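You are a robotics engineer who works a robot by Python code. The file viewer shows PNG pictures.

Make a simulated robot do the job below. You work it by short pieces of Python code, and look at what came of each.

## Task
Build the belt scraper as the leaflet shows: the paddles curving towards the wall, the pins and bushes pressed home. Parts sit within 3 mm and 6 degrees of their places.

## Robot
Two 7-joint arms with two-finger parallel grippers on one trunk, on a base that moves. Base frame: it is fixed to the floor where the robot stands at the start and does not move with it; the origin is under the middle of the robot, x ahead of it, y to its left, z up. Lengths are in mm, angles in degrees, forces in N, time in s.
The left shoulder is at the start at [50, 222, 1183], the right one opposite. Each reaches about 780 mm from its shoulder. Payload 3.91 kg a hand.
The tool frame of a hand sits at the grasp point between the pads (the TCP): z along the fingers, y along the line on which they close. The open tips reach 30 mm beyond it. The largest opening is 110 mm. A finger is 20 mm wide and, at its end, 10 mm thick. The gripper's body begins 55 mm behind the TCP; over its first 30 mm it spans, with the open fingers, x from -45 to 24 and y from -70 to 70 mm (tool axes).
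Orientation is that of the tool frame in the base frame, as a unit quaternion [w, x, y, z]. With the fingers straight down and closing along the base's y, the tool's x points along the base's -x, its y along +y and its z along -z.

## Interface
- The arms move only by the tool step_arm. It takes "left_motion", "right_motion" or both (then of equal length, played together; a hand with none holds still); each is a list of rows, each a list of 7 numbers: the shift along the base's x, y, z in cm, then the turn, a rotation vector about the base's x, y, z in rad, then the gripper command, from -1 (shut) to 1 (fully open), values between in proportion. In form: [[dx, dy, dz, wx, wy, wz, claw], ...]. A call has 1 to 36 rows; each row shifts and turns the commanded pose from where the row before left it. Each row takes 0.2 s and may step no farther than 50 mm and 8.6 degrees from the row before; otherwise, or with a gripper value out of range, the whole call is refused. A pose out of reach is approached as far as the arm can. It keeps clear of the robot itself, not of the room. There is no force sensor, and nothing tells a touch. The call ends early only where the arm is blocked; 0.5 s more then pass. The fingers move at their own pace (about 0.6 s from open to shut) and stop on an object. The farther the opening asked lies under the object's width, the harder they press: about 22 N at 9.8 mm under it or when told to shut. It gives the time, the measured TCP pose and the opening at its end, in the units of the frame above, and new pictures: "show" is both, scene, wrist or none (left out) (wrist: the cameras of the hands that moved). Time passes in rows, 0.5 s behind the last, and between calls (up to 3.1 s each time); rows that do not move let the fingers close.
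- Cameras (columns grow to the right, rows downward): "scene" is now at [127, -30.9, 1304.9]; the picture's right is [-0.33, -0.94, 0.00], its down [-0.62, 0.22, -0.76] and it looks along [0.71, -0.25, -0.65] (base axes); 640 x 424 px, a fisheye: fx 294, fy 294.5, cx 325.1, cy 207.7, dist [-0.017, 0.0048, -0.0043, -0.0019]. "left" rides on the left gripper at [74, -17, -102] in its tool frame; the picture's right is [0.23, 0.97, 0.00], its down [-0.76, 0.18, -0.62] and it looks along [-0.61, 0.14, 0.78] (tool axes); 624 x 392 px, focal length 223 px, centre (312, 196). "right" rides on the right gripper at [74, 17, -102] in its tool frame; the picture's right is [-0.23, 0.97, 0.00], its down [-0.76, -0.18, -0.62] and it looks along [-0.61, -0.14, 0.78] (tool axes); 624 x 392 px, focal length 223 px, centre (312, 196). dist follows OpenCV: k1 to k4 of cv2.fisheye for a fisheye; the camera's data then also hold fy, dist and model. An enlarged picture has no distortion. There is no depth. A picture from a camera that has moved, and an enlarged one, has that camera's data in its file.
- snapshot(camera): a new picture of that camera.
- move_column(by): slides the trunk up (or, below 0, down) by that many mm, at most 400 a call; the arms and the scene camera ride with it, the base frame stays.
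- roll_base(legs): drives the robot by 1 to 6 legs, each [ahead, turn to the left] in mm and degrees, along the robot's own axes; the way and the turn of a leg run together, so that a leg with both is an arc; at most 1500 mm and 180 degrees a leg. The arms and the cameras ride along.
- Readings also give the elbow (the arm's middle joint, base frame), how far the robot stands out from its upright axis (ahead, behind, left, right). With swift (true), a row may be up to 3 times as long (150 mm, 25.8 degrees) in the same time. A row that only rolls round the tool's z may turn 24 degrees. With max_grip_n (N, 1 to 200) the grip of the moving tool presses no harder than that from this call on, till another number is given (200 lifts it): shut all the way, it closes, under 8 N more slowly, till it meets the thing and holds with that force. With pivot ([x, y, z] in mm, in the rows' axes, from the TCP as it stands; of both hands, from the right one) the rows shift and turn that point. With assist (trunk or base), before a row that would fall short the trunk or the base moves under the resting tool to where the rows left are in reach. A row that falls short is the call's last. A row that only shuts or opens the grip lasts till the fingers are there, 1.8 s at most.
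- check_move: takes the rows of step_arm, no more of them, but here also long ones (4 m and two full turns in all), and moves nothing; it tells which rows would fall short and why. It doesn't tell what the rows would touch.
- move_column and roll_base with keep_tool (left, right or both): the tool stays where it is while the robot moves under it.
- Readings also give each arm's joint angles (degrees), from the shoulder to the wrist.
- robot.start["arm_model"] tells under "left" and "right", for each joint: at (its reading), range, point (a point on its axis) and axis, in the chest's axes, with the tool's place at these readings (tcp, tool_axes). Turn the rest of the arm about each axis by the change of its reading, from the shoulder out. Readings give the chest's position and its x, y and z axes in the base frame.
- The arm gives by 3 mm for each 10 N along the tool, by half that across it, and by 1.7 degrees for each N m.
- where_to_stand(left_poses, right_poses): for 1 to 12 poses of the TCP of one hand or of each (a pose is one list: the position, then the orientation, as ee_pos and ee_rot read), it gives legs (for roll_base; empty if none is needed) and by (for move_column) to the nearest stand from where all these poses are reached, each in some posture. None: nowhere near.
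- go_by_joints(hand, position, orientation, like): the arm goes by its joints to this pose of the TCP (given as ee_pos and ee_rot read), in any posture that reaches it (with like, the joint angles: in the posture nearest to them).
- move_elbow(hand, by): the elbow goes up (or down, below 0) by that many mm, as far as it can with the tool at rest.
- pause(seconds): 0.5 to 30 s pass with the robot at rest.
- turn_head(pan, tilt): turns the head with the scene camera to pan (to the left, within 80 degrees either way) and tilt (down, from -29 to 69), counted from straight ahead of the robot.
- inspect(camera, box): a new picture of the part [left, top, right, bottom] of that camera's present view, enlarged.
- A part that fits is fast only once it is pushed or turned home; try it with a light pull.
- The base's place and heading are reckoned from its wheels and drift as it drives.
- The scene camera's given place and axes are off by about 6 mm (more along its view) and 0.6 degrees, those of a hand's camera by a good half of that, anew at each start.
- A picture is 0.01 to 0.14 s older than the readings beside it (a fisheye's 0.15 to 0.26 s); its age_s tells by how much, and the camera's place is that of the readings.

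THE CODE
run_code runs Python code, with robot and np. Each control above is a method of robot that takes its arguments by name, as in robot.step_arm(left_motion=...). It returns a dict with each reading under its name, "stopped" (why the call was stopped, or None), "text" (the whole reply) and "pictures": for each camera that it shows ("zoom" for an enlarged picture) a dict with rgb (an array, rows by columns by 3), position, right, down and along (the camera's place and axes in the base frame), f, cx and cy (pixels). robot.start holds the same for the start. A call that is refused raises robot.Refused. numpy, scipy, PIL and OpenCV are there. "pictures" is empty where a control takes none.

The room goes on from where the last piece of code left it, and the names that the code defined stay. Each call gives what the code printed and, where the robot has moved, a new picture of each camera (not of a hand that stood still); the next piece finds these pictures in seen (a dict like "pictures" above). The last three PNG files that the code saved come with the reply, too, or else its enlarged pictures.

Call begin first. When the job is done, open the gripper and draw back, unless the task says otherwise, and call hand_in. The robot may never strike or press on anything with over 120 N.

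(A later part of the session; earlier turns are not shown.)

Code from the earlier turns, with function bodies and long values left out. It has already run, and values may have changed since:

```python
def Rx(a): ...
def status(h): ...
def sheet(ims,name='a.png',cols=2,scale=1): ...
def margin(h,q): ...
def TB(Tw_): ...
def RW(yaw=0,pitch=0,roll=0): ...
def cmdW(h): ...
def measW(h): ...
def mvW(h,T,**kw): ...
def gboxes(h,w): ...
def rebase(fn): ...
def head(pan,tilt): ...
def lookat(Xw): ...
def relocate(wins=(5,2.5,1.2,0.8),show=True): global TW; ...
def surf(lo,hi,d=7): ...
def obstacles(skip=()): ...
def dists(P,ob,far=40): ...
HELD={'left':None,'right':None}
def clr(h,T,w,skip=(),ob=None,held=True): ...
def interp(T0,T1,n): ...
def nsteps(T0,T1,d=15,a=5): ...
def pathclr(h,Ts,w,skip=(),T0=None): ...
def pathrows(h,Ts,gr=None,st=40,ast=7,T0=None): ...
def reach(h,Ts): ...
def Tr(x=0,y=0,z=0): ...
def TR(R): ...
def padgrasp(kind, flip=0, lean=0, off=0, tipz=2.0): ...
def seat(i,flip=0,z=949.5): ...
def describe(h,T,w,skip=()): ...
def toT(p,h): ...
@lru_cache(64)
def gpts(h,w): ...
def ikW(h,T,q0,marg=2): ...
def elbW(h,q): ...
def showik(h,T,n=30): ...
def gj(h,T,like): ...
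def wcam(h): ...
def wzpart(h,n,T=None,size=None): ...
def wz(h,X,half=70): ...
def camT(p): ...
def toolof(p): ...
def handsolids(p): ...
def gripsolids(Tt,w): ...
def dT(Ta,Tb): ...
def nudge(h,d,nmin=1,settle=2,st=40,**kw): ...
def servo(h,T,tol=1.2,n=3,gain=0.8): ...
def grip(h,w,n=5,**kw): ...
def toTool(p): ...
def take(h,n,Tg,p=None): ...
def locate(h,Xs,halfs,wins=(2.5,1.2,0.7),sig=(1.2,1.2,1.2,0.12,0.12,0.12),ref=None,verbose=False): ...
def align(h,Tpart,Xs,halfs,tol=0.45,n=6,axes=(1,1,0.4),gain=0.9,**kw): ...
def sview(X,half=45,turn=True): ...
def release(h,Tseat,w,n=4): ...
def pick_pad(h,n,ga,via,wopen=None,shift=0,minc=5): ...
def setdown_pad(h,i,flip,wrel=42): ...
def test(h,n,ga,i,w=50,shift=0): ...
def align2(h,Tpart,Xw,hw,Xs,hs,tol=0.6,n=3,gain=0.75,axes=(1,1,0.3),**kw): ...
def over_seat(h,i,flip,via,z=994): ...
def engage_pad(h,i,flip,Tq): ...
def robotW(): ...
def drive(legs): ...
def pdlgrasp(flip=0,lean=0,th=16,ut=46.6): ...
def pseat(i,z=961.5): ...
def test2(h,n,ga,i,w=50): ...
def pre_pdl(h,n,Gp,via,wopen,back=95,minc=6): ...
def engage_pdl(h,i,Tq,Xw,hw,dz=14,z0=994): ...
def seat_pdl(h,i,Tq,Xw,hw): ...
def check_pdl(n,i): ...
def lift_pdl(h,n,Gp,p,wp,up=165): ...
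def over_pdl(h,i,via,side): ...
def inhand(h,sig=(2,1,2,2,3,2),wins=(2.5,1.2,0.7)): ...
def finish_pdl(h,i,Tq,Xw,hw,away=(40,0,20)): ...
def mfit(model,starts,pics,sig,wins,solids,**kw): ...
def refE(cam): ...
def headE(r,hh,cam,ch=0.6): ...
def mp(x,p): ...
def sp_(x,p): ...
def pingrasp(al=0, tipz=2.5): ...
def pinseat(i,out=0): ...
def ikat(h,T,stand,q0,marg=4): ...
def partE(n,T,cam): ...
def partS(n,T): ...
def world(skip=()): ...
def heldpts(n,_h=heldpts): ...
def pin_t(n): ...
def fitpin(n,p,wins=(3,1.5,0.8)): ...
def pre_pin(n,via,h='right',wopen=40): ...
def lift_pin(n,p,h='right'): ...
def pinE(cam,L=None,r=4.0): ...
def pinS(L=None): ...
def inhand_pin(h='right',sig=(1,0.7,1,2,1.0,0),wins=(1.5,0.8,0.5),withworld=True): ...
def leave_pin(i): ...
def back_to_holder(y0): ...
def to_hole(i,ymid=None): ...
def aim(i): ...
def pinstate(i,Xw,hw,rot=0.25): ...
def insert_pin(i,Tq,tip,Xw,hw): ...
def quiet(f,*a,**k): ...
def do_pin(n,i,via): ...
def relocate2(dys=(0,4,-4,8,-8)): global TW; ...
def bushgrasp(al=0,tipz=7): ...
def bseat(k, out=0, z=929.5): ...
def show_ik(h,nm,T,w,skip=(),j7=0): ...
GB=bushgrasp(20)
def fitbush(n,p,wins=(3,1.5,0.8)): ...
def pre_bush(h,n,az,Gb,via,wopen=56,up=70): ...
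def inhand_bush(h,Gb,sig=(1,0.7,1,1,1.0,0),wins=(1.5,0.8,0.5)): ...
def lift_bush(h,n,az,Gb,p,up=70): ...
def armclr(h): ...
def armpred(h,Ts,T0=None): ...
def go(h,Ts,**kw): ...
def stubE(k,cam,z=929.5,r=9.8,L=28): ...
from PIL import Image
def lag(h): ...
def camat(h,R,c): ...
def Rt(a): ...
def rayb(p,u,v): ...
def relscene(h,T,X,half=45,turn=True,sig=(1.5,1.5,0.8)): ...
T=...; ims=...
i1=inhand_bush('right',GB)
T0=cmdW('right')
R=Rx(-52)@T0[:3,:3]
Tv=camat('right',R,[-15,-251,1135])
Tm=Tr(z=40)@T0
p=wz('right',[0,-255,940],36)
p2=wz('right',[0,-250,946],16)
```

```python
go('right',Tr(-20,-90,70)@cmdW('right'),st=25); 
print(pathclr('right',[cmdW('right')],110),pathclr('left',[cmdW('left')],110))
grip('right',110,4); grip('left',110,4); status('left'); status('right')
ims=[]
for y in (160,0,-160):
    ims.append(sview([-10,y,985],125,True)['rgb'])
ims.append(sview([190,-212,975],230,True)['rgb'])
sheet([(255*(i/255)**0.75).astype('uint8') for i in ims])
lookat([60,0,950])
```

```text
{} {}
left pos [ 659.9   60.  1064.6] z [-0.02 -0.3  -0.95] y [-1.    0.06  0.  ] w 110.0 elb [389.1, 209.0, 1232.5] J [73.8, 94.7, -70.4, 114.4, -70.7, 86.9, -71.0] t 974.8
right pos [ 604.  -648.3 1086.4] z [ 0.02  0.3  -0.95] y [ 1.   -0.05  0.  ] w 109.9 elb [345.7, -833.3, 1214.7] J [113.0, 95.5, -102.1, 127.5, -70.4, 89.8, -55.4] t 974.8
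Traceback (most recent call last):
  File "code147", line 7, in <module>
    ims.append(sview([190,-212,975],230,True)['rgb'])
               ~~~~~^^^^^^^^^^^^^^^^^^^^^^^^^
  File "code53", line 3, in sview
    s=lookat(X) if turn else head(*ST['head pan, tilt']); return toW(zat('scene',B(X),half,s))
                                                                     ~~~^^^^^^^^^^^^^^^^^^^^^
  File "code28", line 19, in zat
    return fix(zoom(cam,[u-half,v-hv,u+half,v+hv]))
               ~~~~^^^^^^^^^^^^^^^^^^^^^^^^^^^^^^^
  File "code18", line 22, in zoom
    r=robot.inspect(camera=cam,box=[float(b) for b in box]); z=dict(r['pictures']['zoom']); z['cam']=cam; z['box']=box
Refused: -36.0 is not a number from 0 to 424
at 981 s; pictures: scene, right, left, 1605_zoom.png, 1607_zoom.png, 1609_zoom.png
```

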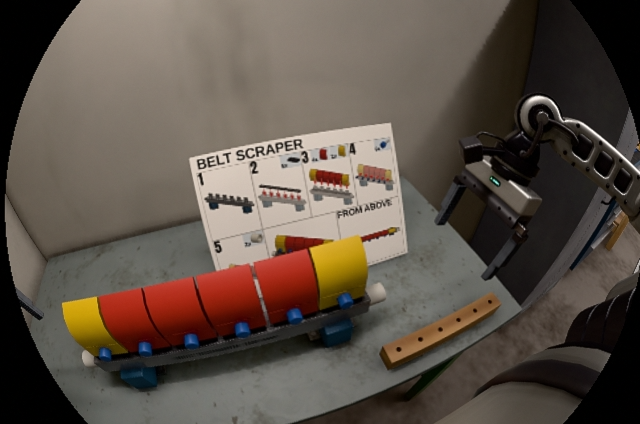

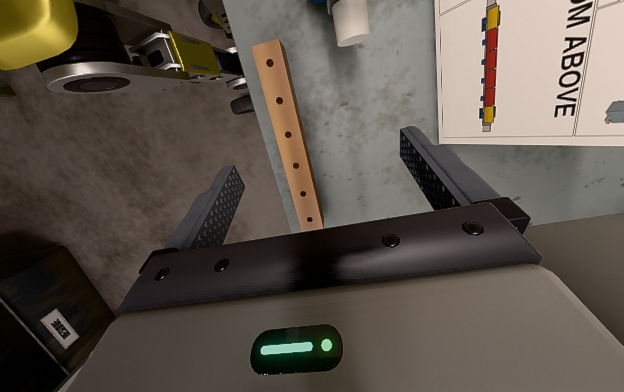

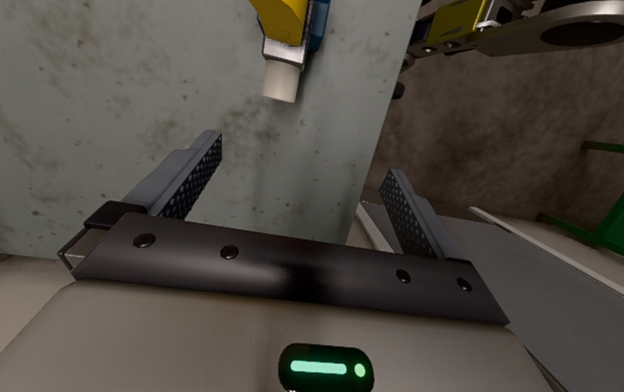

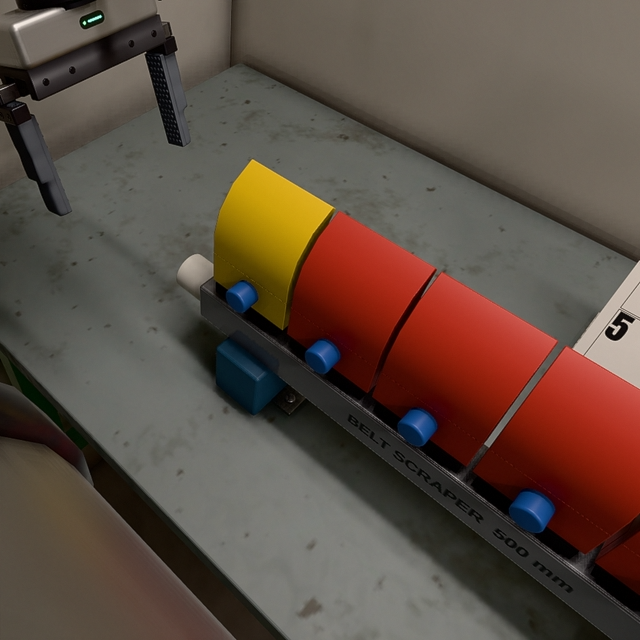

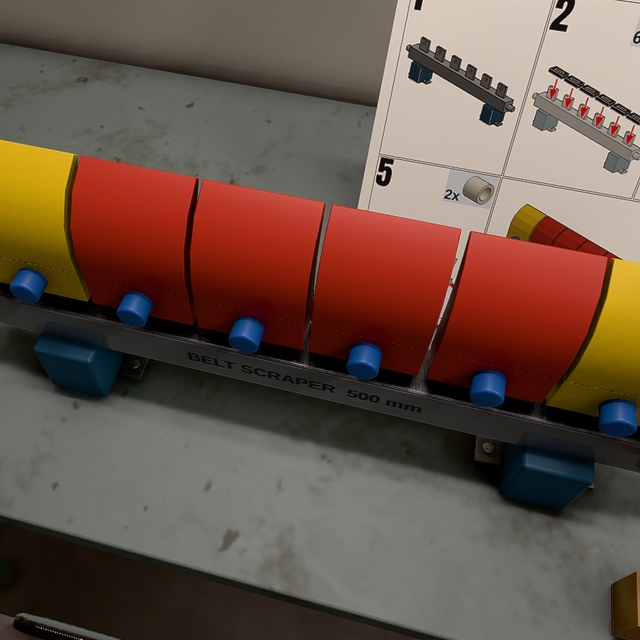

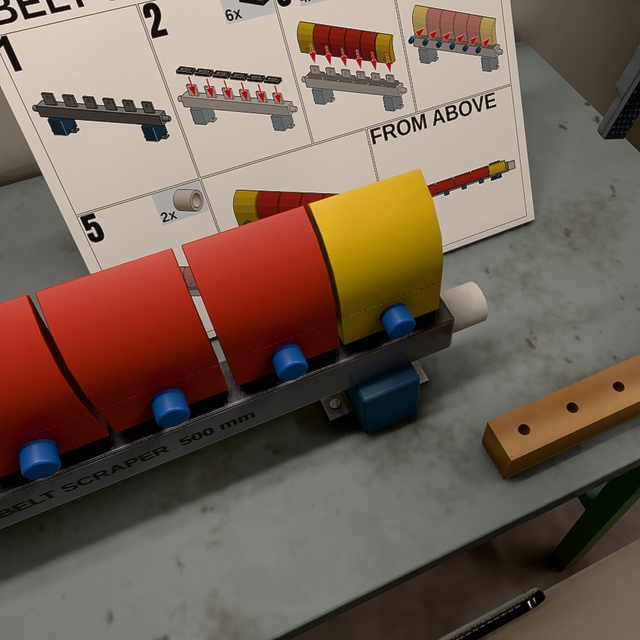

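```python
r=robot.inspect(camera='right',box=[420,0,624,150]); a=r['pictures']['zoom']['rgb']
robot.pause(seconds=3)
s=lookat([20,0,960])
r=robot.inspect(camera='scene',box=[130,60,520,330]); b=r['pictures']['zoom']['rgb']
Image.fromarray(a).save('a.png'); Image.fromarray((255*(b/255)**0.75).astype('uint8')).save('b.png')
```

```text
at 985 s; pictures: scene, a.png, b.png
```

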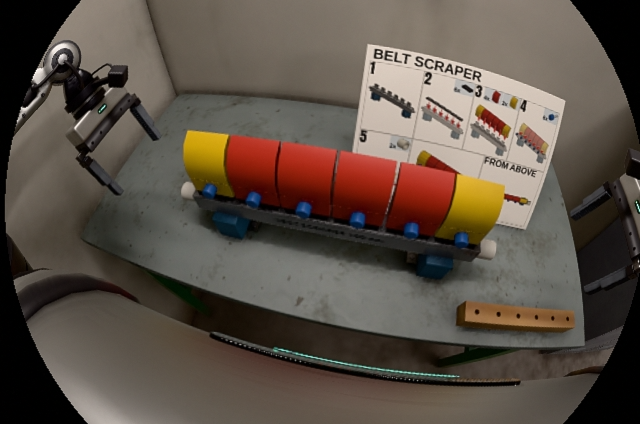

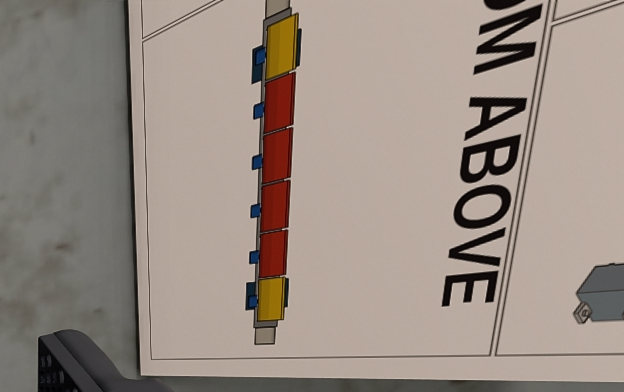

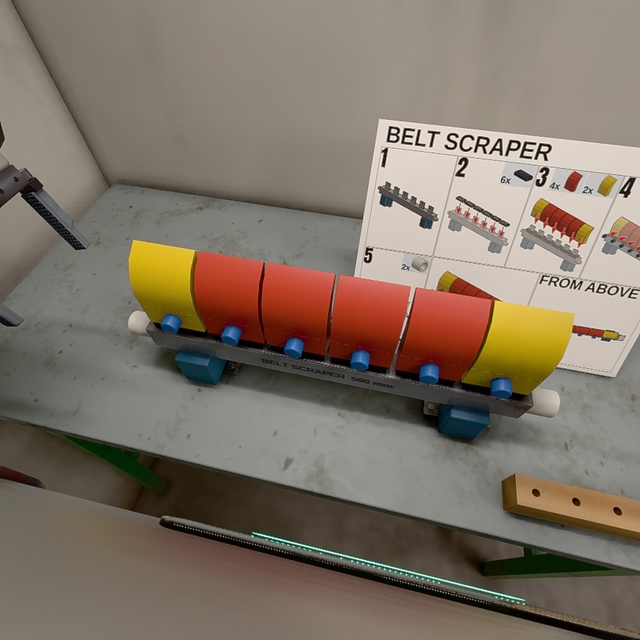

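Request:
hand_in()

```text
Handed in.
```

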